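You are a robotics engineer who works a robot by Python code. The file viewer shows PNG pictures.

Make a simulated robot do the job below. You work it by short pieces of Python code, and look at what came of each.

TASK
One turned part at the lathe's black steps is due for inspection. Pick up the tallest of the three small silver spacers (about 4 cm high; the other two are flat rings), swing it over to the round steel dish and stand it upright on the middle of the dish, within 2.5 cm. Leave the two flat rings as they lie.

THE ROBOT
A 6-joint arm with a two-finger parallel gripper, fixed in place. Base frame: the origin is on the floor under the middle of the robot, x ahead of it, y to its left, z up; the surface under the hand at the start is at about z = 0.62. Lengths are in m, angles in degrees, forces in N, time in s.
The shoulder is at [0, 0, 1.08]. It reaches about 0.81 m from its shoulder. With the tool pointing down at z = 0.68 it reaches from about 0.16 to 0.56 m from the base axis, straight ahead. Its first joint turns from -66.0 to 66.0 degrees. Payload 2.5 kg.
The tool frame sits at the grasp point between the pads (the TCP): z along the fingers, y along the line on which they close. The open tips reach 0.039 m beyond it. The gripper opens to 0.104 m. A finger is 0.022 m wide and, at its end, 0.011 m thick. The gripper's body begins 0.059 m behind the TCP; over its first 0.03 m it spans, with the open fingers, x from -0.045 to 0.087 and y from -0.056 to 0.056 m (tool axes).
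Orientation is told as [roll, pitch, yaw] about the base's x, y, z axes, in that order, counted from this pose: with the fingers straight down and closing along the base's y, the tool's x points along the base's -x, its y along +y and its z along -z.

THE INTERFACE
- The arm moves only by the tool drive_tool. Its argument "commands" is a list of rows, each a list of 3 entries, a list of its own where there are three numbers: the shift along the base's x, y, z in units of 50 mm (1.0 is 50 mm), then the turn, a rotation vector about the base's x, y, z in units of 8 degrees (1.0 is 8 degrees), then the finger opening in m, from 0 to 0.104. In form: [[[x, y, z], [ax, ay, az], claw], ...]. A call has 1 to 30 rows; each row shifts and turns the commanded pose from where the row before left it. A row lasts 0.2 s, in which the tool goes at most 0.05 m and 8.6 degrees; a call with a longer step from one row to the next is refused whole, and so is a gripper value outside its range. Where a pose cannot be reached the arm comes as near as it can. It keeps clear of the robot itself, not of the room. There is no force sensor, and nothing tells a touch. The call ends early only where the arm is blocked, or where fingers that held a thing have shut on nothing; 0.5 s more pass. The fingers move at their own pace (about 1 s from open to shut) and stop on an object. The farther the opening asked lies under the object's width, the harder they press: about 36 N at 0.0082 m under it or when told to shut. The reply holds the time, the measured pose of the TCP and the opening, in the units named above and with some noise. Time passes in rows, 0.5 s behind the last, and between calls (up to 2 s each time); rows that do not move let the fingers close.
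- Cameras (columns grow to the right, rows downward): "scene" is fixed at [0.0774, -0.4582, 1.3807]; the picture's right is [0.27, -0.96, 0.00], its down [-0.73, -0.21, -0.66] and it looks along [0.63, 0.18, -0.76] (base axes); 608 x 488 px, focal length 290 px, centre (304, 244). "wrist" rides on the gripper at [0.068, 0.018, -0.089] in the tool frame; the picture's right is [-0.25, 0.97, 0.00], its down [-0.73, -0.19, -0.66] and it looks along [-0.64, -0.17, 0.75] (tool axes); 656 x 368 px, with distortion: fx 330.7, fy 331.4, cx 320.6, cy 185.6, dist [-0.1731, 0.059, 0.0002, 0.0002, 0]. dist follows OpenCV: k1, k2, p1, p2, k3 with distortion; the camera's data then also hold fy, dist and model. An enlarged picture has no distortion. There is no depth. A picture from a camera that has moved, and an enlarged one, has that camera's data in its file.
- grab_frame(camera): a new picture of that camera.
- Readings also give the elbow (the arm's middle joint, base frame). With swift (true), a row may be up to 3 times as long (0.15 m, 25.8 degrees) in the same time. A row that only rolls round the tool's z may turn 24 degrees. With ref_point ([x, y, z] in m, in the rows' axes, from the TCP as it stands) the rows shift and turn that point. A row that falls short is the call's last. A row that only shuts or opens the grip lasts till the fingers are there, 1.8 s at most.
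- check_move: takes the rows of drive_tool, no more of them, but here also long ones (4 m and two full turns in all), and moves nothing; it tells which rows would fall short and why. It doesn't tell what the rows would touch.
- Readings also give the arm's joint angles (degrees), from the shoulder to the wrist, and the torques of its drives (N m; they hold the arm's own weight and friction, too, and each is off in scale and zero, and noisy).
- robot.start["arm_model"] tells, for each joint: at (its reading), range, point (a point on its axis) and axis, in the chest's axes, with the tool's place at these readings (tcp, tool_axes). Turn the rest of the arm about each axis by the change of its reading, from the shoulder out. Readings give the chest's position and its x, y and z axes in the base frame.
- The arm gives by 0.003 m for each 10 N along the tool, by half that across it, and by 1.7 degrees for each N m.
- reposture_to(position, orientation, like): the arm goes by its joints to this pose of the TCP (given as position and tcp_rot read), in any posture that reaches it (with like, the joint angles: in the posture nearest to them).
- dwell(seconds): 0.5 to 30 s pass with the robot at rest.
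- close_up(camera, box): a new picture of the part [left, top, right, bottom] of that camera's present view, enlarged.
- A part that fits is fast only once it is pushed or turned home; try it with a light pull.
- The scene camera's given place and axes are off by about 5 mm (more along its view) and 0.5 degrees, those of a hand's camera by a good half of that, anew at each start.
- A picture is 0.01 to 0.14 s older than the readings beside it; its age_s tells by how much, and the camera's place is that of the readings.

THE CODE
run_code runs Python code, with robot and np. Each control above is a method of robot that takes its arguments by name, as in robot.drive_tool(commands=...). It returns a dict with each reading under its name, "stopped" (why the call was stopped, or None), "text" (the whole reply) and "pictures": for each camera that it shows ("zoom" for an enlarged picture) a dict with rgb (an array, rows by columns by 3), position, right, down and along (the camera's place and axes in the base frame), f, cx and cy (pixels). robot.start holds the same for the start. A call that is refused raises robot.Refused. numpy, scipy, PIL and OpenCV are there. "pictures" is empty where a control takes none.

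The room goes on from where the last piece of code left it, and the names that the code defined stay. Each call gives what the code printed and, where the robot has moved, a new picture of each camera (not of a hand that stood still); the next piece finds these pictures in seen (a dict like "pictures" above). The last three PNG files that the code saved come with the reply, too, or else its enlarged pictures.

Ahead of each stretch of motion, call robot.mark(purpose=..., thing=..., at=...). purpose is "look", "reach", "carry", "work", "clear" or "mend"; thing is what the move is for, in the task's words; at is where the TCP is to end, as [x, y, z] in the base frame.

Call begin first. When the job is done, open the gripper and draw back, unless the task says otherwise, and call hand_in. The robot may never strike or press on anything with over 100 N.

Request:
begin()

```text
The code runs in /workdir/runs/start0.
t: 0.0
position: [0.3468, -0.1372, 0.9068]
tcp_rot: [0.0, -0.1, 0.0]
gripper_width: 0.104
joint angles: [21.6, 35.1, 0.0, 114.6, -9.0, 35.2, -30.6]
joint torques: [-0.07, -8.9, -0.55, -2.64, 0.05, 0.0, 0.0]
elbow: [0.1973, -0.0777, 1.3347]
chest position: [-0.0004, 0.0009, 1.0803]
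chest axes: [[1.0, 0.0004, 0.0], [-0.0004, 1.0, 0.0], [0.0, 0.0, 1.0]]
at 0 s; pictures: scene, wrist
```

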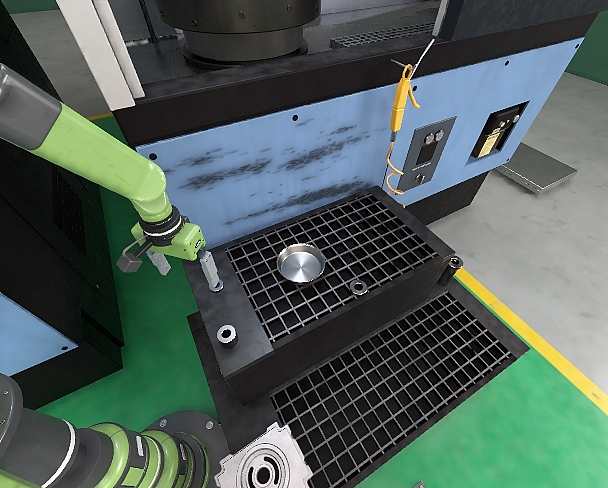

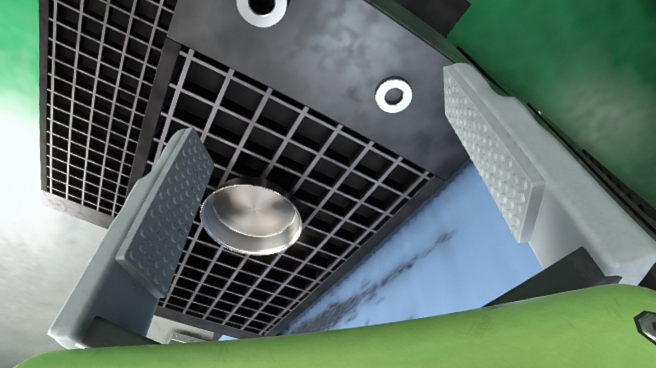

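```python
s=robot.start
print(s['text'])
print(s['arm_model'])
for k,p in s['pictures'].items():
    print(k,{a:b for a,b in p.items() if a!='rgb'})
from PIL import Image
z1=robot.close_up(camera='scene',box=[180,260,280,360])['pictures']['zoom']
z2=robot.close_up(camera='scene',box=[260,220,380,320])['pictures']['zoom']
z3=robot.close_up(camera='scene',box=[180,180,480,400])['pictures']['zoom']
for i,z in enumerate([z1,z2,z3]):
    Image.fromarray(z['rgb']).save(f'z{i}.png'); print({a:b for a,b in z.items() if a!='rgb'},z['rgb'].shape)
```

```text
t: 0.0
position: [0.3468, -0.1372, 0.9068]
tcp_rot: [0.0, -0.1, 0.0]
gripper_width: 0.104
joint angles: [21.6, 35.1, 0.0, 114.6, -9.0, 35.2, -30.6]
joint torques: [-0.07, -8.9, -0.55, -2.64, 0.05, 0.0, 0.0]
elbow: [0.1973, -0.0777, 1.3347]
chest position: [-0.0004, 0.0009, 1.0803]
chest axes: [[1.0, 0.0004, 0.0], [-0.0004, 1.0, 0.0], [0.0, 0.0, 1.0]]
{'at': [21.6, 35.06, 0.0, 114.59, -9.03, 35.19, -30.62], 'range': [[-64.0, 64.0], [-84.0, 118.0], [0.0, 0.0], [2.0, 147.0], [-164.0, 164.0], [-164.0, 164.0], [-172.0, 172.0]], 'point': [[0.0, 0.0, -0.115], [0.0, 0.0, 0.0], [0.0529, -0.0209, 0.081], [0.1971, -0.078, 0.2544], [0.2596, -0.1028, 0.1937], [0.3459, -0.137, 0.0352], [0.3459, -0.137, -0.0288]], 'axis': [[0.0, 0.0, -1.0], [0.3682, 0.9298, 0.0], [0.0, 0.0, 0.0], [0.3682, 0.9298, 0.0], [0.4698, -0.186, -0.8629], [0.4408, 0.7453, -0.5003], [-0.0001, -0.0001, -1.0]], 'slides': [False, False, False, False, False, False, False], 'tcp': [0.3459, -0.137, -0.1733], 'tool_axes': [[-1.0, -0.0003, 0.0001], [-0.0003, 1.0, -0.0001], [-0.0001, -0.0001, -1.0]]}
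scene {'position': array([ 0.0774, -0.4582,  1.3807]), 'right': array([ 0.2715, -0.9625,  0.    ]), 'down': array([-0.7271, -0.2051, -0.6552]), 'along': array([ 0.6306,  0.1779, -0.7555]), 'f': 290.5, 'cx': 304.0, 'cy': 244.0, 'age_s': 0.022}
wrist {'position': array([ 0.2785, -0.1185,  0.9971]), 'right': array([ 0.2523,  0.9677, -0.0013]), 'down': array([ 0.7305, -0.1896,  0.6561]), 'along': array([ 0.6347, -0.1665, -0.7547]), 'f': 330.7, 'cx': 320.6, 'cy': 185.6, 'fy': 331.4, 'dist': array([-0.1731,  0.059 ,  0.0002,  0.0002,  0.    ]), 'model': 'radial', 'age_s': 0.02}
{'position': array([ 0.0774, -0.4582,  1.3807]), 'right': array([ 0.2715, -0.9625,  0.    ]), 'down': array([-0.7271, -0.2051, -0.6552]), 'along': array([ 0.6306,  0.1779, -0.7555]), 'f': 1417.8, 'cx': 665.1, 'cy': -78.1, 'age_s': 0.022} (488, 608, 3)
{'position': array([ 0.0774, -0.4582,  1.3807]), 'right': array([ 0.2715, -0.9625,  0.    ]), 'down': array([-0.7271, -0.2051, -0.6552]), 'along': array([ 0.6306,  0.1779, -0.7555]), 'f': 1417.8, 'cx': 225.9, 'cy': 117.1, 'age_s': 0.022} (488, 608, 3)
{'position': array([ 0.0774, -0.4582,  1.3807]), 'right': array([ 0.2715, -0.9625,  0.    ]), 'down': array([-0.7271, -0.2051, -0.6552]), 'along': array([ 0.6306,  0.1779, -0.7555]), 'f': 588.8, 'cx': 251.3, 'cy': 150.8, 'age_s': 0.022} (488, 608, 3)
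at 0 s; pictures: z0.png, z1.png, z2.png
```

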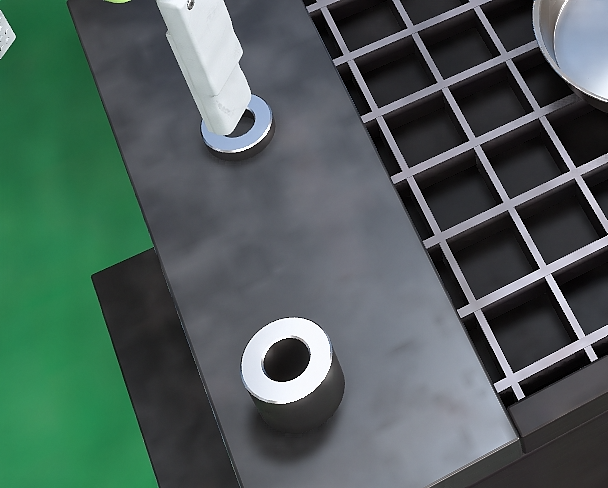

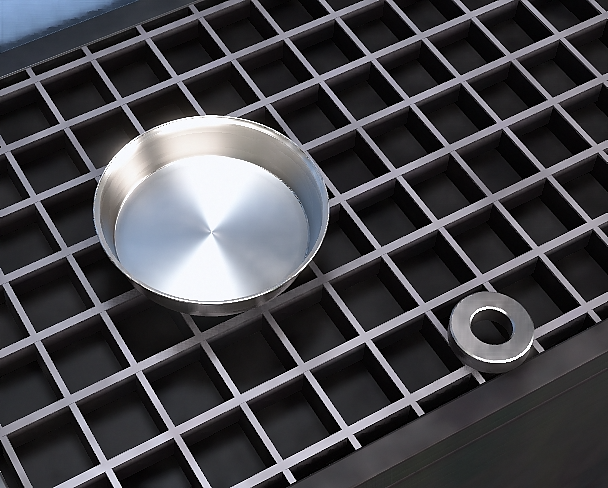

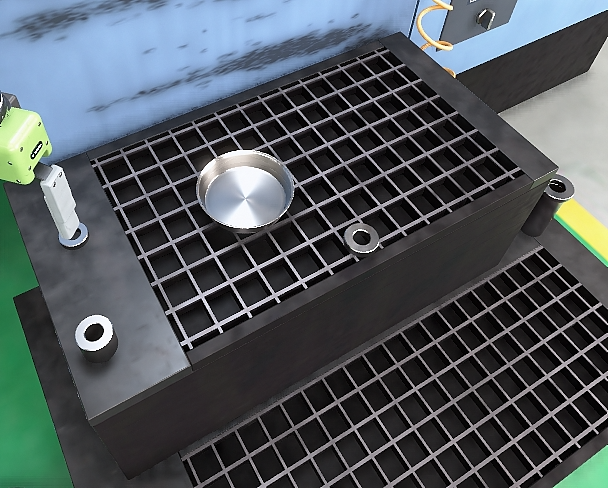

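```python
z4=robot.close_up(camera='scene',box=[420,240,490,300])['pictures']['zoom']
w1=robot.close_up(camera='wrist',box=[200,0,330,80])['pictures']['zoom']
w2=robot.close_up(camera='wrist',box=[180,160,330,270])['pictures']['zoom']
for i,z in enumerate([z4,w1,w2]):
    Image.fromarray(z['rgb']).save(f'z{i}.png'); print({a:b for a,b in z.items() if a!='rgb'},z['rgb'].shape)
```

```text
{'position': array([ 0.0774, -0.4582,  1.3807]), 'right': array([ 0.2715, -0.9625,  0.    ]), 'down': array([-0.7271, -0.2051, -0.6552]), 'along': array([ 0.6306,  0.1779, -0.7555]), 'f': 2363.1, 'cx': -924.1, 'cy': 32.5, 'age_s': 0.022} (488, 608, 3)
{'position': array([ 0.2785, -0.1185,  0.9971]), 'right': array([ 0.2523,  0.9677, -0.0013]), 'down': array([ 0.7305, -0.1896,  0.6561]), 'along': array([ 0.6347, -0.1665, -0.7547]), 'f': 1327.9, 'cx': 569.7, 'cy': 803.9, 'age_s': 0.02} (373, 656, 3)
{'position': array([ 0.2785, -0.1185,  0.9971]), 'right': array([ 0.2523,  0.9677, -0.0013]), 'down': array([ 0.7305, -0.1896,  0.6561]), 'along': array([ 0.6347, -0.1665, -0.7547]), 'f': 1079.0, 'cx': 551.9, 'cy': 86.2, 'age_s': 0.02} (373, 656, 3)
at 0 s; pictures: z0.png, z1.png, z2.png
```

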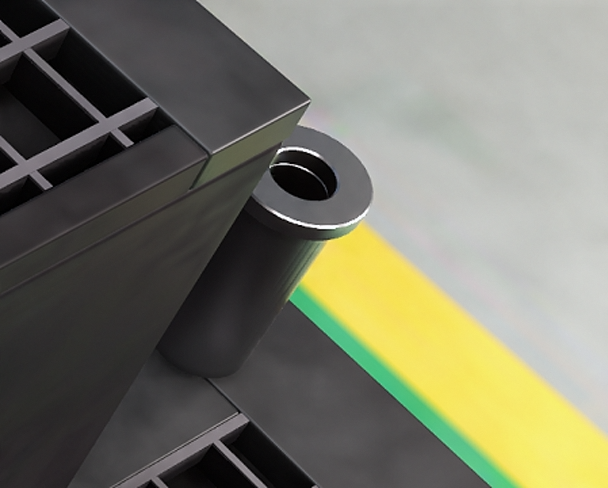

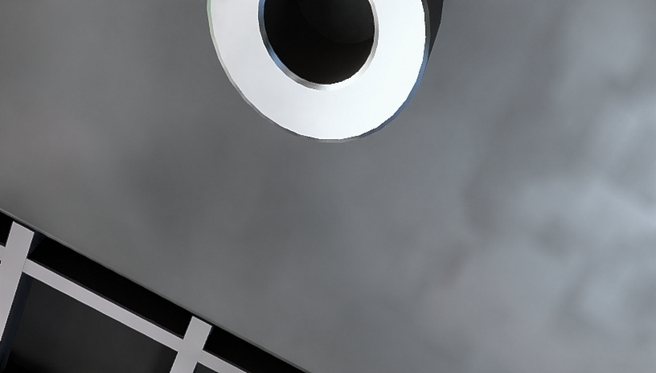

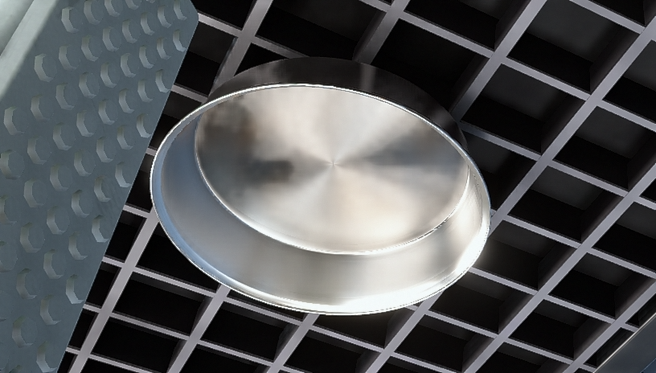

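```python
import cv2
def ray(c,u,v):
    if 'dist' in c and c.get('dist') is not None:
        K=np.array([[c['f'],0,c['cx']],[0,c.get('fy',c['f']),c['cy']],[0,0,1]])
        x,y=cv2.undistortPointsIter(np.array([[[u,v]]],float),K,np.array(c['dist']),None,None,(3,100,1e-9))[0,0]
    else:
        x=(u-c['cx'])/c['f']; y=(v-c['cy'])/c['f']
    d=np.array(c['along'])+x*np.array(c['right'])+y*np.array(c['down'])
    return np.array(c['position']),d/np.linalg.norm(d)
def tri(*rs):
    A=np.zeros((3,3));b=np.zeros(3)
    for o,d in rs:
        M=np.eye(3)-np.outer(d,d);A+=M;b+=M@o
    p=np.linalg.solve(A,b)
    return p,[np.linalg.norm(np.cross(p-o,d)) for o,d in rs]
def onz(r,z):
    o,d=r; return o+d*(z-o[2])/d[2]
def proj(c,p):
    q=np.array(p)-c['position']; x=q@c['right']/(q@c['along']); y=q@c['down']/(q@c['along'])
    if c.get('dist') is not None:
        k1,k2,p1,p2,k3=c['dist']; r=x*x+y*y; f=1+k1*r+k2*r*r+k3*r**3
        x,y=x*f+2*p1*x*y+p2*(r+2*x*x), y*f+p1*(r+2*y*y)+2*p2*x*y
    return np.array([c['cx']+c['f']*x,c['cy']+c.get('fy',c['f'])*y])
np.set_printoptions(precision=4,suppress=True)
W=s['pictures']['wrist']
print('dish centre',tri(ray(z2,211.5,232),ray(w2,333,162)))
print('spacer top',tri(ray(z1,286.5,360),ray(w1,319,19)), tri(ray(z1,286.5,360),ray(W,262,3)))
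print('ring',tri(ray(z1,237,123),ray(W,393.5,95.5)))
for z in (.65,.66,.67):
    print(z,[onz(ray(z1,*uv),z) for uv in [(286.5,360),(241,365),(332,355),(290,317),(283,404)]])
for z in (.62,.65):
    print('dish rim',z,[onz(ray(z2,*uv),z) for uv in [(94,208),(329,208),(211,115),(211,304)]])
    print('dish rim',z,[onz(ray(w2,*uv),z) for uv in [(150,180),(490,220),(300,84),(340,314)]])
```

```text
dish centre (array([ 0.5916, -0.3036,  0.6487]), [np.float64(0.0006715853194011976), np.float64(0.000671585319401034)])
spacer top (array([ 0.3222, -0.1851,  0.6767]), [np.float64(0.00019818590342392535), np.float64(0.00019818590342375776)]) (array([ 0.3231, -0.1852,  0.6765]), [np.float64(0.0005951251418756931), np.float64(0.0005951251418757397)])
ring (array([ 0.4602, -0.0799,  0.65  ]), [np.float64(0.0007210862728491801), np.float64(0.0007210862728491638)])
0.65 [array([ 0.3317, -0.1748,  0.65  ]), array([ 0.3225, -0.1525,  0.65  ]), array([ 0.341 , -0.1972,  0.65  ]), array([ 0.3548, -0.1658,  0.65  ]), array([ 0.3091, -0.1837,  0.65  ])]
0.66 [array([ 0.3282, -0.1787,  0.66  ]), array([ 0.3192, -0.1567,  0.66  ]), array([ 0.3374, -0.2007,  0.66  ]), array([ 0.351 , -0.1698,  0.66  ]), array([ 0.3059, -0.1874,  0.66  ])]
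0.67 [array([ 0.3248, -0.1826,  0.67  ]), array([ 0.3158, -0.1609,  0.67  ]), array([ 0.3338, -0.2043,  0.67  ]), array([ 0.3472, -0.1738,  0.67  ]), array([ 0.3027, -0.1912,  0.67  ])]
dish rim 0.62 [array([ 0.6103, -0.2156,  0.62  ]), array([ 0.6533, -0.3678,  0.62  ]), array([ 0.7114, -0.2683,  0.62  ]), array([ 0.558 , -0.3127,  0.62  ])]
dish rim 0.62 [array([ 0.6053, -0.4124,  0.62  ]), array([ 0.6766, -0.256 ,  0.62  ]), array([ 0.5651, -0.3141,  0.62  ]), array([ 0.7312, -0.3613,  0.62  ])]
dish rim 0.65 [array([ 0.5893, -0.2252,  0.65  ]), array([ 0.6306, -0.3714,  0.65  ]), array([ 0.6864, -0.2758,  0.65  ]), array([ 0.5391, -0.3185,  0.65  ])]
dish rim 0.65 [array([ 0.5793, -0.3891,  0.65  ]), array([ 0.645 , -0.2451,  0.65  ]), array([ 0.5423, -0.2986,  0.65  ]), array([ 0.6952, -0.342 ,  0.65  ])]
at 0 s; pictures: none, as the robot has not moved
```

```python
z5=robot.close_up(camera='scene',box=[195,235,305,365])['pictures']['zoom']
w3=robot.close_up(camera='wrist',box=[140,10,470,210])['pictures']['zoom']
z6=robot.close_up(camera='scene',box=[202,315,252,355])['pictures']['zoom']
for i,z in enumerate([z5,w3,z6]):
    im=Image.fromarray(z['rgb']); im.resize((im.width*2,im.height*2),Image.LANCZOS).save(f'z{i}.png'); print({a:b for a,b in z.items() if a!='rgb'},z['rgb'].shape)
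```

```text
{'position': array([ 0.0774, -0.4582,  1.3807]), 'right': array([ 0.2715, -0.9625,  0.    ]), 'down': array([-0.7271, -0.2051, -0.6552]), 'along': array([ 0.6306,  0.1779, -0.7555]), 'f': 1090.6, 'cx': 506.7, 'cy': 33.8, 'age_s': 0.022} (488, 608, 3)
{'position': array([ 0.2785, -0.1185,  0.9971]), 'right': array([ 0.2523,  0.9677, -0.0013]), 'down': array([ 0.7305, -0.1896,  0.6561]), 'along': array([ 0.6347, -0.1665, -0.7547]), 'f': 563.5, 'cx': 359.3, 'cy': 329.2, 'age_s': 0.02} (373, 656, 3)
{'position': array([ 0.0774, -0.4582,  1.3807]), 'right': array([ 0.2715, -0.9625,  0.    ]), 'down': array([-0.7271, -0.2051, -0.6552]), 'along': array([ 0.6306,  0.1779, -0.7555]), 'f': 3533.0, 'cx': 1240.3, 'cy': -862.6, 'age_s': 0.022} (488, 608, 3)
at 0 s; pictures: z0.png, z1.png, z2.png
```

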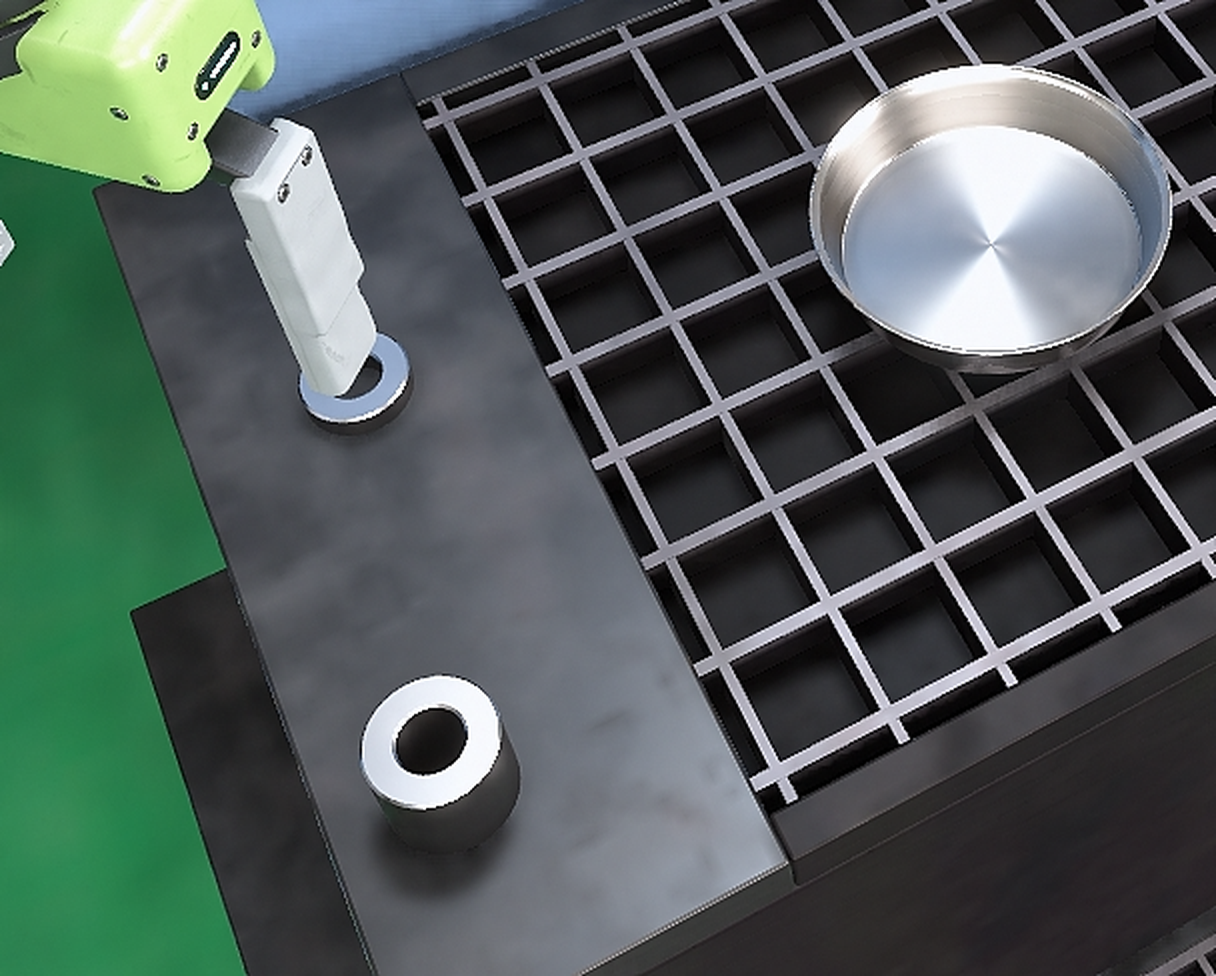

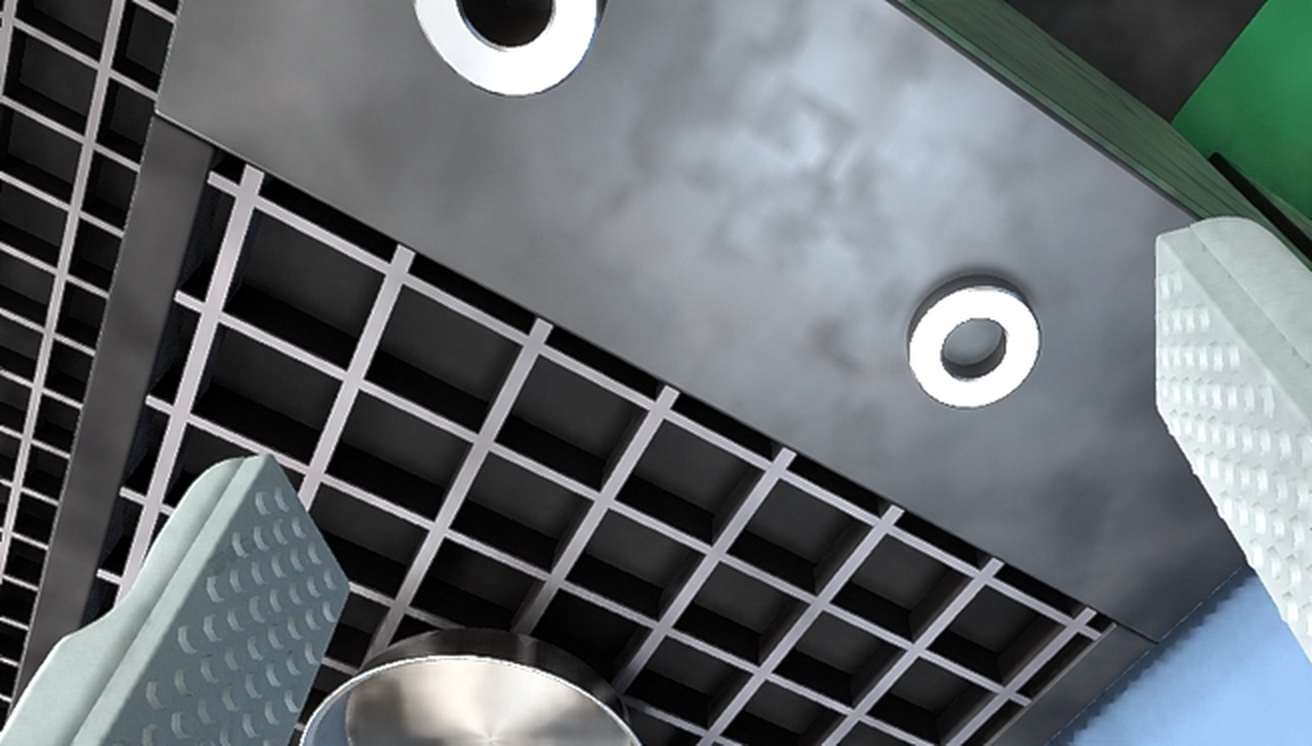

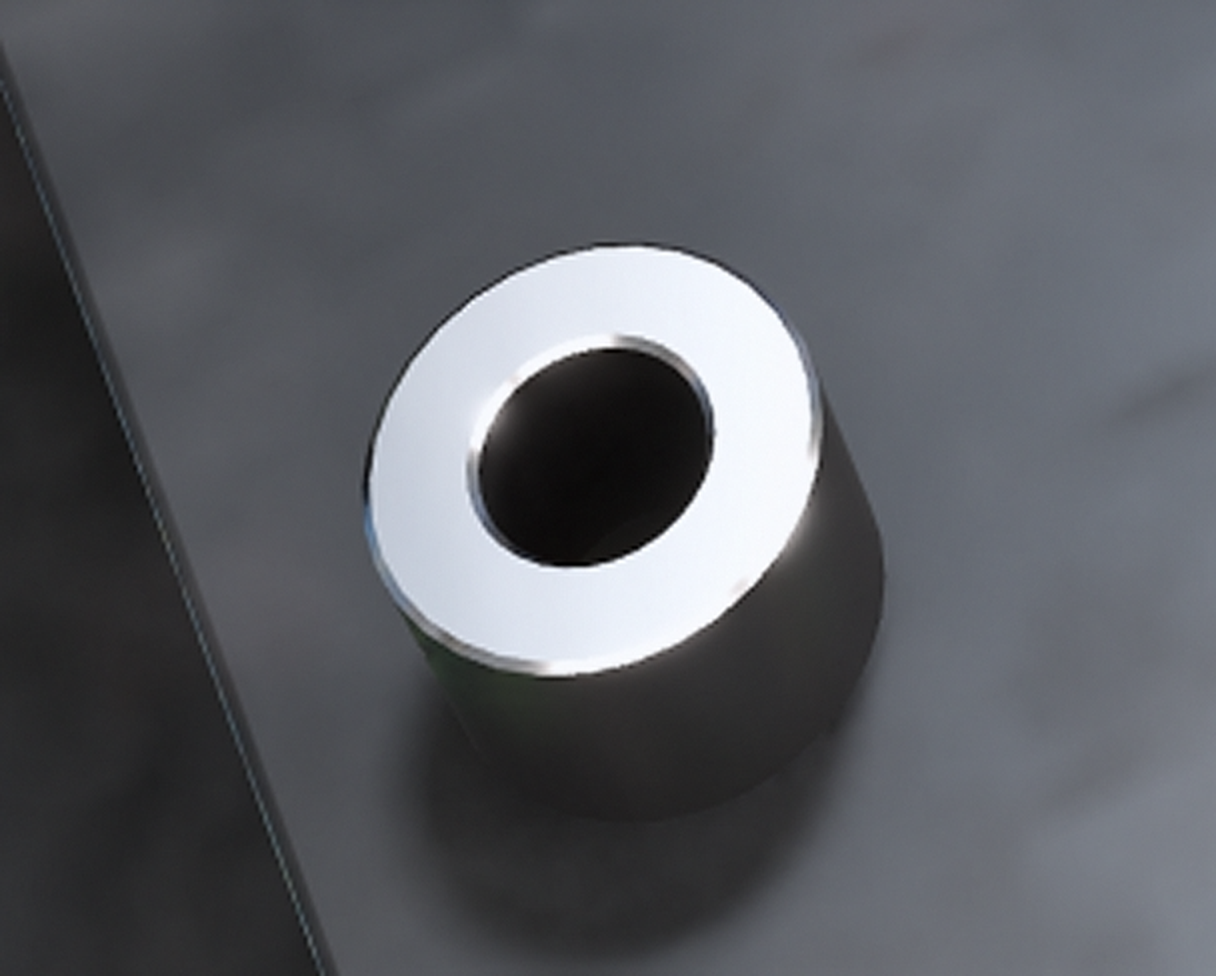

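```python
pairs=[((778,770),(246,194)),((722,659),(397,273)),((669,554),(535,345)),((620,456),(661,411)),((573,364),(778,471)),((528,277),(886,528)),((486,195),(986,581)),((446,117),(1078,629)),((790,860),(157,112)),((401,72),(1160,643)),((831,602),(353,380)),((777,501),(485,440)),((722,408),(606,497))]
for a,b in pairs:
    print(tri(ray(z5,a[0]/2,a[1]/2),ray(w3,b[0]/2,b[1]/2)))
from scipy.optimize import least_squares
def fitcirc(obs,x0,fixz=None):
    def f(x):
        z=x[2] if fixz is None else fixz
        return [np.linalg.norm(onz(ray(c,*uv),z)[:2]-x[:2])-x[3] for c,uv in obs]
    r=least_squares(f,x0);return r.x,np.abs(r.fun).max()
rim=[(z2,uv) for uv in [(94,208),(329,208),(211,115),(211,304)]]+[(w2,uv) for uv in [(150,183),(490,217),(300,84),(340,314)]]
print('rim',fitcirc(rim,[.59,-.3,.67,.07]))
top=[(z6,(u/2,v/2)) for u,v in [(364,500),(822,420),(625,242),(555,677)]]
print('top',fitcirc(top,[.32,-.18,.677,.02],.677))
for z in (.63,.635,.64,.645):
    print(z,[np.linalg.norm(onz(ray(z6,u/2,v/2),z)[:2]-[.3222,-.1851]) for u,v in [(885,580),(630,822),(820,740)]])
from scipy.spatial.transform import Rotation as R
p0=np.array(s['position'])
for yaw in (0,-27):
  for tgt in ([.592,-.304,.69],[.592,-.304,.75]):
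    print(robot.check_move(commands=[[list((np.array(tgt)-p0)/.05),[0,0,yaw/8],.104]])['text'])
```

```text
(array([ 0.3591, -0.2922,  0.6374]), [np.float64(0.0006150635022506924), np.float64(0.0006150635022506639)])
(array([ 0.3942, -0.258 ,  0.636 ]), [np.float64(0.00020514785409824087), np.float64(0.00020514785409844738)])
(array([ 0.4293, -0.2233,  0.6353]), [np.float64(1.0090194480432279e-05), np.float64(1.0090194480514428e-05)])
(array([ 0.4643, -0.1888,  0.6347]), [np.float64(0.00019376377081576292), np.float64(0.00019376377081579981)])
(array([ 0.4993, -0.1538,  0.6343]), [np.float64(0.00029137035301580235), np.float64(0.0002913703530158392)])
(array([ 0.5335, -0.1189,  0.6356]), [np.float64(0.0005228490821764738), np.float64(0.0005228490821763482)])
(array([ 0.5675, -0.0845,  0.6373]), [np.float64(0.0006540250182740312), np.float64(0.0006540250182741283)])
(array([ 0.6005, -0.0505,  0.6396]), [np.float64(0.00019750463544198938), np.float64(0.00019750463544203554)])
(array([ 0.3311, -0.3066,  0.6352]), [np.float64(0.00037556180974242893), np.float64(0.0003755618097423749)])
(array([ 0.6237, -0.0159,  0.6328]), [np.float64(0.00015017666198395444), np.float64(0.00015017666198425923)])
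(array([ 0.4257, -0.2892,  0.6368]), [np.float64(0.0006797543899485202), np.float64(0.0006797543899485259)])
(array([ 0.4612, -0.2547,  0.634 ]), [np.float64(0.0010525522606127762), np.float64(0.0010525522606127254)])
(array([ 0.4951, -0.2195,  0.6343]), [np.float64(0.0006357049678887245), np.float64(0.0006357049678887324)])
rim (array([ 0.592 , -0.3038,  0.6778,  0.0733]), np.float64(0.00101523940184986))
top (array([ 0.3227, -0.1851,  0.6793,  0.0235]), np.float64(8.236023894643563e-05))
0.63 [np.float64(0.022523320678397168), np.float64(0.02000611573878544), np.float64(0.020310080709002434)]
0.635 [np.float64(0.02311473099888349), np.float64(0.021853749594444253), np.float64(0.022414577198444613)]
0.64 [np.float64(0.023935090870226702), np.float64(0.023788009422949292), np.float64(0.02455806974888802)]
0.645 [np.float64(0.024961837509039943), np.float64(0.025789411196509224), np.float64(0.026731179076592202)]
would fall short: row 1 (row 1: the arm is stretched; short by 0.092 m and 0.0 degrees; no clear posture reaches the last pose from here)
would fall short: row 1 (row 1: the arm is stretched; short by 0.077 m and 0.0 degrees; no clear posture reaches the last pose from here)
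would fall short: row 1 (row 1: the arm is stretched; short by 0.092 m and 6.0 degrees; no clear posture reaches the last pose from here)
would fall short: row 1 (row 1: the arm is stretched; short by 0.077 m and 6.0 degrees; no clear posture reaches the last pose from here)
at 0 s; pictures: scene, wrist
```

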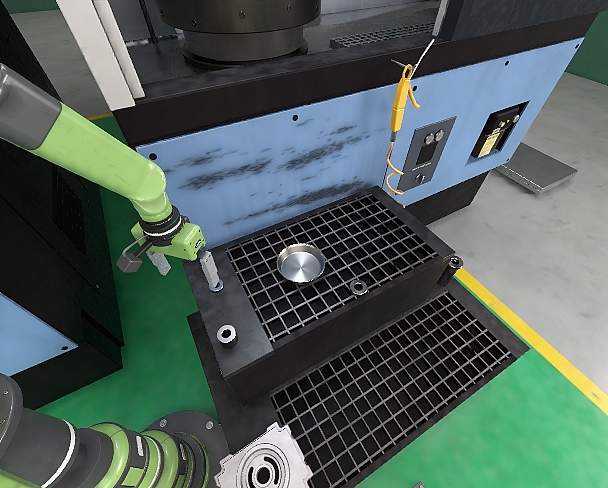

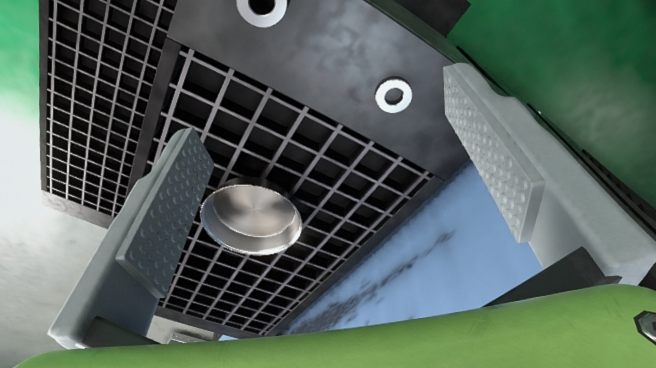

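```python
def Rt(yaw,th): return R.from_euler('xyz',[0,-th,yaw],degrees=True)
R0=np.diag([-1.,1,-1])
def longrows(p,Rc,wps):
    rows=[]
    for q,Rq,g in wps:
        rows.append([list((np.array(q)-p)/.05),list((Rq*Rc.inv()).as_rotvec(degrees=True)/8),g]);p=np.array(q);Rc=Rq
    return rows
SP=np.array([.3225,-.1851,.637]); DI=np.array([.592,-.3037,.649])
for th in (28,30,32,35,38,42):
    Rg=Rt(-28,th); zt=Rg.apply([0,0,-1]); t=np.radians(th)
    h=.039*np.cos(t)+.011*np.sin(t)+.006
    off=-zt*.023; off[2]=h
    wps=[(SP+off-zt*.09,Rg,.08),(SP+off,Rg,.08),(SP+off+[0,0,.08],Rg,.08),(DI+off+[0,0,.06],Rg,.08),(DI+off-[0,0,.012],Rg,.08)]
    print(th,off,robot.check_move(commands=longrows(p0,Rt(0,0),wps))['text'])
fl=[(z2,uv) for uv in [(114.5,236),(309,230),(211,154)]]+[(w2,uv) for uv in [(195,140),(355,254),(469,180)]]
print('floor',fitcirc(fl,[.59,-.3,.65,.06]))
for z in (.635,.64,.645,.65):
    print(z,[np.linalg.norm(onz(ray(c,*uv),z)[:2]-DI[:2]) for c,uv in [(z2,(211,316)),(w2,(315,57))]])
```

```text
28 [-0.0095  0.0051  0.0456] would fall short: row 1, 2, 3, 4, 5 (row 1: the arm can't take that pose from this posture; short by 0.105 m and 26.0 degrees; another posture of the arm reaches the last pose)
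30 [-0.0102  0.0054  0.0453] would fall short: row 1, 2, 3, 4, 5 (row 1: the arm can't take that pose from this posture; short by 0.108 m and 26.0 degrees; another posture of the arm reaches the last pose)
32 [-0.0108  0.0057  0.0449] would fall short: row 1, 2, 3, 4, 5 (row 1: the arm can't take that pose from this posture; short by 0.111 m and 28.0 degrees; another posture of the arm reaches the last pose)
35 [-0.0116  0.0062  0.0443] would fall short: row 1, 2, 3, 4, 5 (row 1: the arm can't take that pose from this posture; short by 0.12 m and 31.0 degrees; another posture of the arm reaches the last pose)
38 [-0.0125  0.0066  0.0435] would fall short: row 1, 2, 3, 4 (row 1: the arm can't take that pose from this posture; short by 0.126 m and 33.0 degrees; another posture of the arm reaches the last pose)
42 [-0.0136  0.0072  0.0423] would fall short: row 1, 2, 3, 4, 5 (row 1: the arm can't take that pose from this posture; short by 0.138 m and 37.0 degrees; another posture of the arm reaches the last pose)
floor (array([ 0.5928, -0.3035,  0.6496,  0.0621]), np.float64(0.0012757623699168538))
0.635 [np.float64(0.053913096143010826), np.float64(0.05206069319129746)]
0.64 [np.float64(0.05715340455541071), np.float64(0.05610329971839075)]
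0.645 [np.float64(0.06039380957774742), np.float64(0.06018985236440683)]
0.65 [np.float64(0.063634296451221), np.float64(0.06431197431762525)]
at 0 s; pictures: scene, wrist
```

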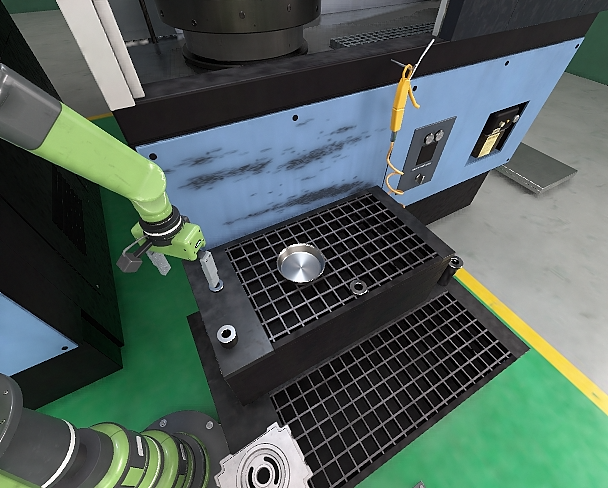

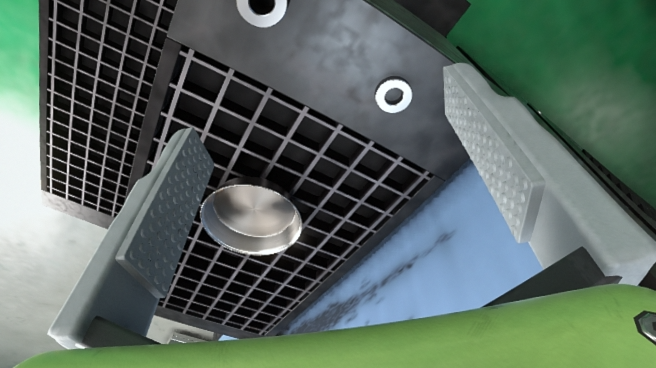

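```python
M=s['arm_model']; CH=np.array([0,0,1.08])
q0=np.array(M['at'])
def fk(q,full=False):
    Rr=np.eye(3);t=np.zeros(3);pts=[]
    for i in range(7):
        a=np.array(M['axis'][i]);p=np.array(M['point'][i]);pts.append(Rr@p+t+CH)
        if np.linalg.norm(a)<.5: continue
        Ri=R.from_rotvec(a/np.linalg.norm(a)*np.radians(q[i]-q0[i])).as_matrix()
        t=Rr@(p-Ri@p)+t;Rr=Rr@Ri
    P=Rr@np.array(M['tcp'])+t+CH
    return (P,R.from_matrix(Rr),pts) if full else (P,R.from_matrix(Rr))
idx=[0,1,3,4,5,6]
def ik(P,Rg,q):
    def f(x):
        qq=np.zeros(7);qq[idx]=x;p,r=fk(qq)
        return np.r_[(p-P)*5,(r*Rg.inv()).as_rotvec(),(x-q[idx])*1e-6]
    r=least_squares(f,q[idx],method='lm');qq=np.zeros(7);qq[idx]=r.x
    return qq,np.abs(r.fun[:6]).max()
def follow(wps,q=q0,n=12,verbose=False):
    p,r=fk(q);out=[]
    for P,Rg,_ in wps:
        rv=(Rg*r.inv()).as_rotvec();mx=0
        for k in range(1,n+1):
            qn,e=ik(p+(P-p)*k/n,R.from_rotvec(rv*k/n)*r,q);mx=max(mx,np.abs(qn-q).max());q=qn
            if verbose: print('   ',q.round(1),round(e,4))
        out.append((q.round(1),round(e,4),round(mx,1)));p,r=P,Rg
    return out
def offs(yaw,th,cl=.006):
    zt=Rt(yaw,th).apply([0,0,-1]);t=np.radians(th)
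    off=-zt*.023;off[2]=.039*np.cos(t)+.011*np.sin(t)+cl
    return off,zt
for th in (28,30,32,35,38):
    o,zt=offs(-27.2,th); print(th,follow([(DI+o,Rt(-27.2,th),0)]),robot.check_move(commands=longrows(p0,Rt(0,0),[(DI+o,Rt(-27.2,th),.1),(DI+o-[0,0,.012],Rt(-27.2,th),.1)]))['text'])
th=34
for yaw in (-110,-90,-70,-55,0,15,30,50):
    o,zt=offs(yaw,th);o2,_=offs(-27.2,th)
    wps=[(SP+o-zt*.07,Rt(yaw,th),.08),(SP+o,Rt(yaw,th),.08),(SP+o+[0,0,.08],Rt(yaw,th),.08),(DI+o2+[0,0,.06],Rt(-27.2,th),.08),(DI+o2,Rt(-27.2,th),.08)]
    print(yaw,robot.check_move(commands=longrows(p0,Rt(0,0),wps))['text'])
    for x in follow(wps):print('  ',x)
```

```text
28 [(array([27.1, 95.4,  0. , 32.2, -7.3, 28.3, -7.1]), np.float64(0.0), np.float64(16.6))] every row is in reach
30 [(array([27.1, 93.8,  0. , 37.1, -5.7, 22.1, -5.5]), np.float64(0.0), np.float64(14.7))] every row is in reach
32 [(array([27.1, 92.7,  0. , 41. , -4.3, 16.6, -4. ]), np.float64(0.0), np.float64(13.4))] every row is in reach
35 [(array([27.1, 91.5,  0. , 45.7, -2.5,  9. , -1.9]), np.float64(0.0), np.float64(12.2))] every row is in reach
38 [(array([27.1, 90.9,  0. , 49.5, -1.9,  1.9,  1. ]), np.float64(0.0), np.float64(76.8))] would fall short: row 2 (row 2: the arm can't take that pose from this posture; short by 0.013 m and 0.0 degrees; another posture of the arm reaches the last pose)
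-110 every row is in reach
   (array([  4. ,  68.4,   0. , 103.7, -74.7,  42.8, 156.2]), np.float64(0.0), np.float64(31.5))
   (array([  9.8,  77.9,   0. ,  98.6, -85.2,  40.4, 163.5]), np.float64(0.0), np.float64(0.9))
   (array([  9.8,  64.3,   0. , 108.1, -80.1,  41.9, 156.3]), np.float64(0.0), np.float64(1.1))
   (array([27.1, 81.2,  0. , 55.4, -3. , 10.9, -2.5]), np.float64(0.0), np.float64(60.6))
   (array([27.1, 91.9,  0. , 44.2, -3.1, 11.4, -2.6]), np.float64(0.0), np.float64(1.2))
-90 would fall short: row 1, 2, 3, 4 (row 1: joint 6 at its end (1 is at the shoulder); short by 0.013 m and 7.0 degrees; another posture of the arm reaches the last pose)
   (array([   2.9,   67. ,    0. ,  117. , -109.1,   39.9,  176.8]), np.float64(0.0), np.float64(41.4))
   (array([   9.8,   77.3,    0. ,  108.6, -118.7,   41.1,  179.5]), np.float64(0.0), np.float64(1.0))
   (array([   9.8,   63.1,    0. ,  118.3, -112.1,   39.8,  172.2]), np.float64(0.0), np.float64(1.2))
   (array([27.1, 81.2,  0. , 55.4, -3. , 10.9, -2.5]), np.float64(0.0), np.float64(59.3))
   (array([27.1, 91.9,  0. , 44.2, -3.1, 11.4, -2.6]), np.float64(0.0), np.float64(1.2))
-70 would fall short: row 1, 2, 3, 4 (row 1: joint 6 at its end (1 is at the shoulder); short by 0.045 m and 20.0 degrees; another posture of the arm reaches the last pose)
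   (array([   5.8,   67.8,    0. ,  128.5, -146.1,   50.5,  188.4]), np.float64(0.0), np.float64(57.9))
   (array([  12.9,   77.9,    0. ,  117. , -150.5,   50.9,  184.8]), np.float64(0.0), np.float64(1.1))
   (array([  12.9,   63.1,    0. ,  127.2, -145.8,   47. ,  181.1]), np.float64(0.0), np.float64(1.3))
   (array([27.1, 81.2,  0. , 55.4, -3. , 10.9, -2.5]), np.float64(0.0), np.float64(80.2))
   (array([27.1, 91.9,  0. , 44.2, -3.1, 11.4, -2.6]), np.float64(0.0), np.float64(1.2))
-55 would fall short: row 1, 2, 3, 4, 5 (row 1: the arm can't take that pose from this posture; short by 0.127 m and 46.0 degrees; another posture of the arm reaches the last pose)
   (array([  11.8,   69.7,    0. ,  135.1, -169.2,   63.7,  183.4]), np.float64(0.0), np.float64(77.1))
   (array([  17.7,   78.8,    0. ,  121.6, -170.5,   60.3,  179.5]), np.float64(0.0), np.float64(1.2))
   (array([  17.7,   63.7,    0. ,  132.1, -167.3,   55.4,  178.3]), np.float64(0.0), np.float64(1.3))
   (array([  27.1,   81.2,    0. ,   55.4, -177.5,  -10.9,  183. ]), np.float64(0.0), np.float64(76.6))
   (array([  27.1,   91.9,    0. ,   44.2, -177.3,  -11.5,  183.1]), np.float64(0.0), np.float64(1.2))
0 would fall short: row 1, 2, 3, 4, 5 (row 1: the arm can't take that pose from this posture; short by 0.128 m and 23.0 degrees; another posture of the arm reaches the last pose)
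   (array([  50.3,   69. ,    0. ,  133.3,  130.4,   59.4, -218.1]), np.float64(0.0), np.float64(59.3))
   (array([  43.8,   78.5,    0. ,  120.3,  133.9,   57.4, -212.5]), np.float64(0.0), np.float64(1.2))
   (array([  43.8,   63.5,    0. ,  130.8,  133.1,   52.7, -207.9]), np.float64(0.0), np.float64(1.3))
   (array([  27.1,   81.2,    0. ,   55.4,  182.5,  -10.9, -177. ]), np.float64(0.0), np.float64(82.7))
   (array([  27.1,   91.9,    0. ,   44.2,  182.7,  -11.5, -176.9]), np.float64(0.0), np.float64(1.2))
15 would fall short: row 1, 2, 3, 4 (row 1: joint 6 at its end (1 is at the shoulder); short by 0.088 m and 17.0 degrees; another posture of the arm reaches the last pose)
   (array([  55.1,   67.4,    0. ,  126. ,  113.5,   47. , -212. ]), np.float64(0.0), np.float64(44.1))
   (array([  47.9,   77.7,    0. ,  115.2,  118.5,   48.1, -210.1]), np.float64(0.0), np.float64(1.0))
   (array([  47.9,   63. ,    0. ,  125.3,  115.1,   44.6, -203.5]), np.float64(0.0), np.float64(1.3))
   (array([27.1, 81.2,  0. , 55.4, -3. , 10.9, -2.5]), np.float64(0.0), np.float64(79.1))
   (array([27.1, 91.9,  0. , 44.2, -3.1, 11.4, -2.6]), np.float64(0.0), np.float64(1.2))
30 would fall short: row 1, 2, 3, 4 (row 1: joint 6 at its end (1 is at the shoulder); short by 0.07 m and 16.0 degrees; another posture of the arm reaches the last pose)
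   (array([  56.8,   67. ,    0. ,  117.2,   89. ,   40. , -197.7]), np.float64(0.0), np.float64(31.7))
   (array([  49.9,   77.3,    0. ,  108.7,   97.9,   41.2, -201. ]), np.float64(0.0), np.float64(0.9))
   (array([  49.9,   63.1,    0. ,  118.5,   92.1,   39.8, -193. ]), np.float64(0.0), np.float64(1.2))
   (array([27.1, 81.2,  0. , 55.4, -3. , 10.9, -2.5]), np.float64(0.0), np.float64(63.6))
   (array([27.1, 91.9,  0. , 44.2, -3.1, 11.4, -2.6]), np.float64(0.0), np.float64(1.2))
50 would fall short: row 1, 2, 3 (row 1: joint 6 at its end (1 is at the shoulder); short by 0.019 m and 6.0 degrees; another posture of the arm reaches the last pose)
   (array([  55.7,   68.4,    0. ,  103.9,   53. ,   42.7, -178.6]), np.float64(0.0), np.float64(21.8))
   (array([  49.9,   77.9,    0. ,   98.7,   64.9,   40.3, -184.6]), np.float64(0.0), np.float64(1.1))
   (array([  49.9,   64.3,    0. ,  108.2,   58.9,   41.8, -178.2]), np.float64(0.0), np.float64(1.1))
   (array([27.1, 81.2,  0. , 55.4, -3. , 10.9, -2.5]), np.float64(0.0), np.float64(58.0))
   (array([27.1, 91.9,  0. , 44.2, -3.1, 11.4, -2.6]), np.float64(0.0), np.float64(1.2))
at 0 s; pictures: scene, wrist
```

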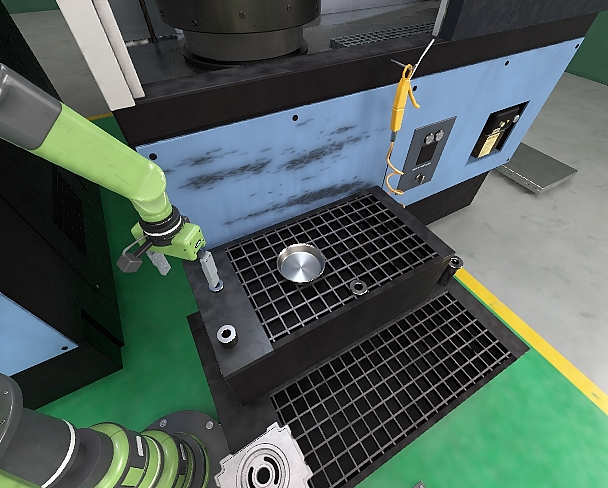

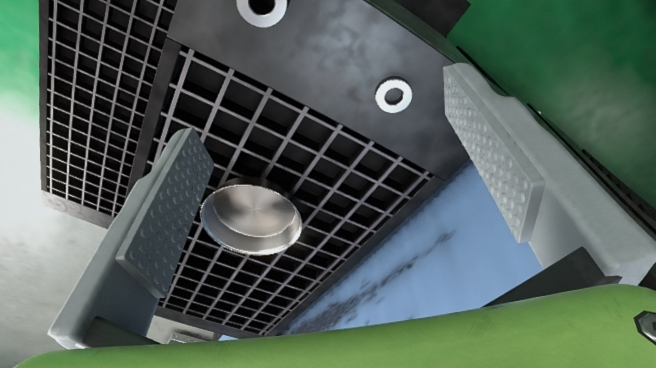

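```python
th=31; yawP=-29.0
o,zt=offs(yawP,th); rad=np.array([np.cos(np.radians(yawP)),np.sin(np.radians(yawP)),0])
G=SP+o; PRE=G-rad*.04+[0,0,.075]
qpre,e=ik(PRE,Rt(yawP,th),np.array([30,70,0,135,18,-65,18.]));print(PRE,qpre,e)
qg,e=ik(G,Rt(yawP,th),qpre);print(G,qg,e)
L=G+rad*.02+[0,0,.095]
ql,e=ik(L,Rt(yawP,th),qpre);print(L,ql,e)
o2,_=offs(-27.2,th);A=DI+o2-rad*.012+[0,0,.065]
qa,e=ik(A,Rt(-27.2,th),np.array([27,80,0,50,-5,20,-5.]));print(A,qa,e)
for a,b in ((q0,qpre),(ql,qa)):
    for k in np.linspace(0,1,7):
        p,r=fk(a+(b-a)*k);print(p,r.as_euler('xyz',degrees=True).round(1))
    print()
Rs=R.from_euler('xyz',s['tcp_rot'],degrees=True)
def wcam(P,Rg):
    d=Rg*Rs.inv();c=dict(W);c['position']=P+d.apply(W['position']-p0)
    for k in('right','down','along'):c[k]=d.apply(W[k])
    return c
c=wcam(PRE,Rt(yawP,th));print(proj(c,SP),proj(c,SP+[0,0,.04]),proj(c,DI))
```

```text
[ 0.2772 -0.16    0.7571] [ 30.4833  66.2236   0.     141.2672  17.9753 -68.6842  18.0372] 4.3451180153919466e-10
[ 0.3121 -0.1794  0.6821] [ 30.2479  78.0737   0.     123.9503  15.9452 -62.0559  16.1318] 9.020451052776934e-10
[ 0.3296 -0.1891  0.7771] [ 30.1562  59.0712   0.     131.8972  11.9147 -48.8531  12.441 ] 2.8591824949297803e-09
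[ 0.571  -0.2925  0.7591] [27.1016 79.0544  0.     57.7049 -3.8147 14.1467 -3.2314] 1.1953826296873247e-09
[ 0.3459 -0.137   0.9067] [0. 0. 0.]
[ 0.3443 -0.1468  0.8636] [-1.6 -5.  -5. ]
[ 0.3378 -0.1544  0.8273] [ -2.6 -10.3 -10.2]
[ 0.3267 -0.1599  0.7983] [ -3.  -15.6 -15.4]
[ 0.3122 -0.1632  0.7771] [ -2.7 -21.  -20.4]
[ 0.2952 -0.1635  0.7634] [ -1.7 -26.2 -25. ]
[ 0.2772 -0.16    0.7571] [ -0. -31. -29.]

[ 0.3296 -0.1891  0.7771] [ -0. -31. -29.]
[ 0.3752 -0.2123  0.7593] [  0.  -31.1 -29.1]
[ 0.42   -0.2335  0.7477] [  0.  -31.2 -28.9]
[ 0.4629 -0.2524  0.7421] [  0.1 -31.1 -28.6]
[ 0.5029 -0.2687  0.7424] [  0.  -31.1 -28.1]
[ 0.5392 -0.2821  0.7483] [  0.  -31.  -27.7]
[ 0.571  -0.2925  0.7591] [  0.  -31.  -27.2]

[312.8922  22.658 ] [320.9925  72.2059] [381.4512 176.9219]
at 0 s; pictures: none, as the robot has not moved
```

```python
robot.mark(purpose='reach',thing='tallest silver spacer',at=[float(x) for x in G])
r=robot.reposture_to(position=[float(x) for x in PRE],orientation=[0,-th,yawP],like=[float(x) for x in qpre])
print(r['text'])
```

```text
t: 2.8
position: [0.277, -0.1589, 0.7564]
tcp_rot: [-0.2, -31.1, -29.0]
gripper_width: 0.104
joint angles: [30.2, 66.4, 0.0, 141.4, 18.7, -69.1, 18.2]
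joint torques: [-0.5, -8.03, -0.34, 1.17, 0.16, -0.58, 0.06]
elbow: [0.2683, -0.1578, 1.187]
chest position: [-0.0004, 0.0009, 1.0803]
chest axes: [[1.0, 0.0, 0.0], [0.0, 1.0, 0.0], [0.0, 0.0, 1.0]]
at 3 s; pictures: scene, wrist
```

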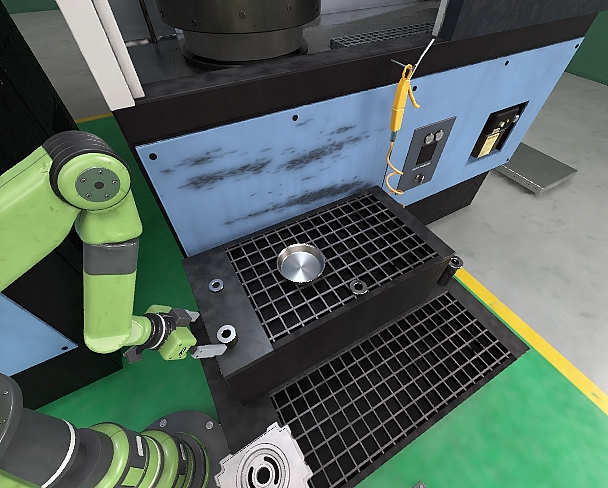

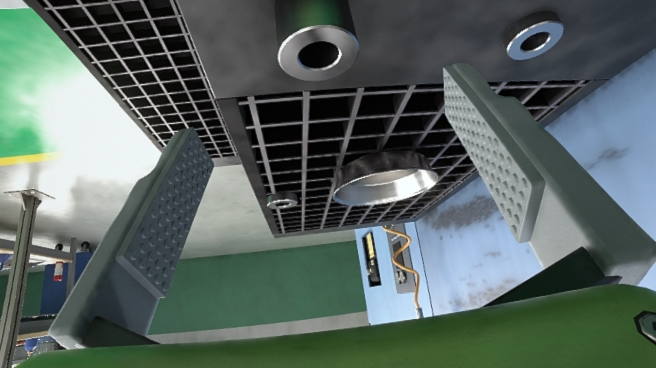

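```python
W2=seen['wrist']
a1=robot.close_up(camera='wrist',box=[230,0,410,100])['pictures']['zoom']
a2=robot.close_up(camera='wrist',box=[315,135,455,215])['pictures']['zoom']
a3=robot.close_up(camera='wrist',box=[200,0,620,235])['pictures']['zoom']
for i,z in enumerate([a1,a2,a3]):
    im=Image.fromarray(z['rgb']); im.resize((im.width*2,im.height*2),Image.LANCZOS).save(f'z{i}.png'); print({a:b for a,b in z.items() if a!='rgb'},z['rgb'].shape)
print(tri(ray(W2,318,54),ray(w1,319,19)),tri(ray(W2,535,41),ray(W,393.5,95.5)))
```

```text
{'position': array([ 0.1947, -0.0937,  0.7983]), 'right': array([0.6621, 0.7391, 0.1244]), 'down': array([ 0.1601, -0.3016,  0.9399]), 'along': array([ 0.7322, -0.6024, -0.318 ]), 'f': 1103.6, 'cx': 330.2, 'cy': 661.5, 'age_s': 0.045} (373, 656, 3)
{'position': array([ 0.1947, -0.0937,  0.7983]), 'right': array([0.6621, 0.7391, 0.1244]), 'down': array([ 0.1601, -0.3016,  0.9399]), 'along': array([ 0.7322, -0.6024, -0.318 ]), 'f': 1496.7, 'cx': 26.4, 'cy': 236.2, 'age_s': 0.045} (373, 656, 3)
{'position': array([ 0.1947, -0.0937,  0.7983]), 'right': array([0.6621, 0.7391, 0.1244]), 'down': array([ 0.1601, -0.3016,  0.9399]), 'along': array([ 0.7322, -0.6024, -0.318 ]), 'f': 458.5, 'cx': 180.6, 'cy': 294.9, 'age_s': 0.045} (373, 656, 3)
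(array([ 0.3241, -0.1884,  0.6609]), [np.float64(0.00016515117614681775), np.float64(0.00016515117614678378)]) (array([ 0.4685, -0.077 ,  0.6327]), [np.float64(0.001064841005342943), np.float64(0.0010648410053429348)])
at 3 s; pictures: z0.png, z1.png, z2.png
```

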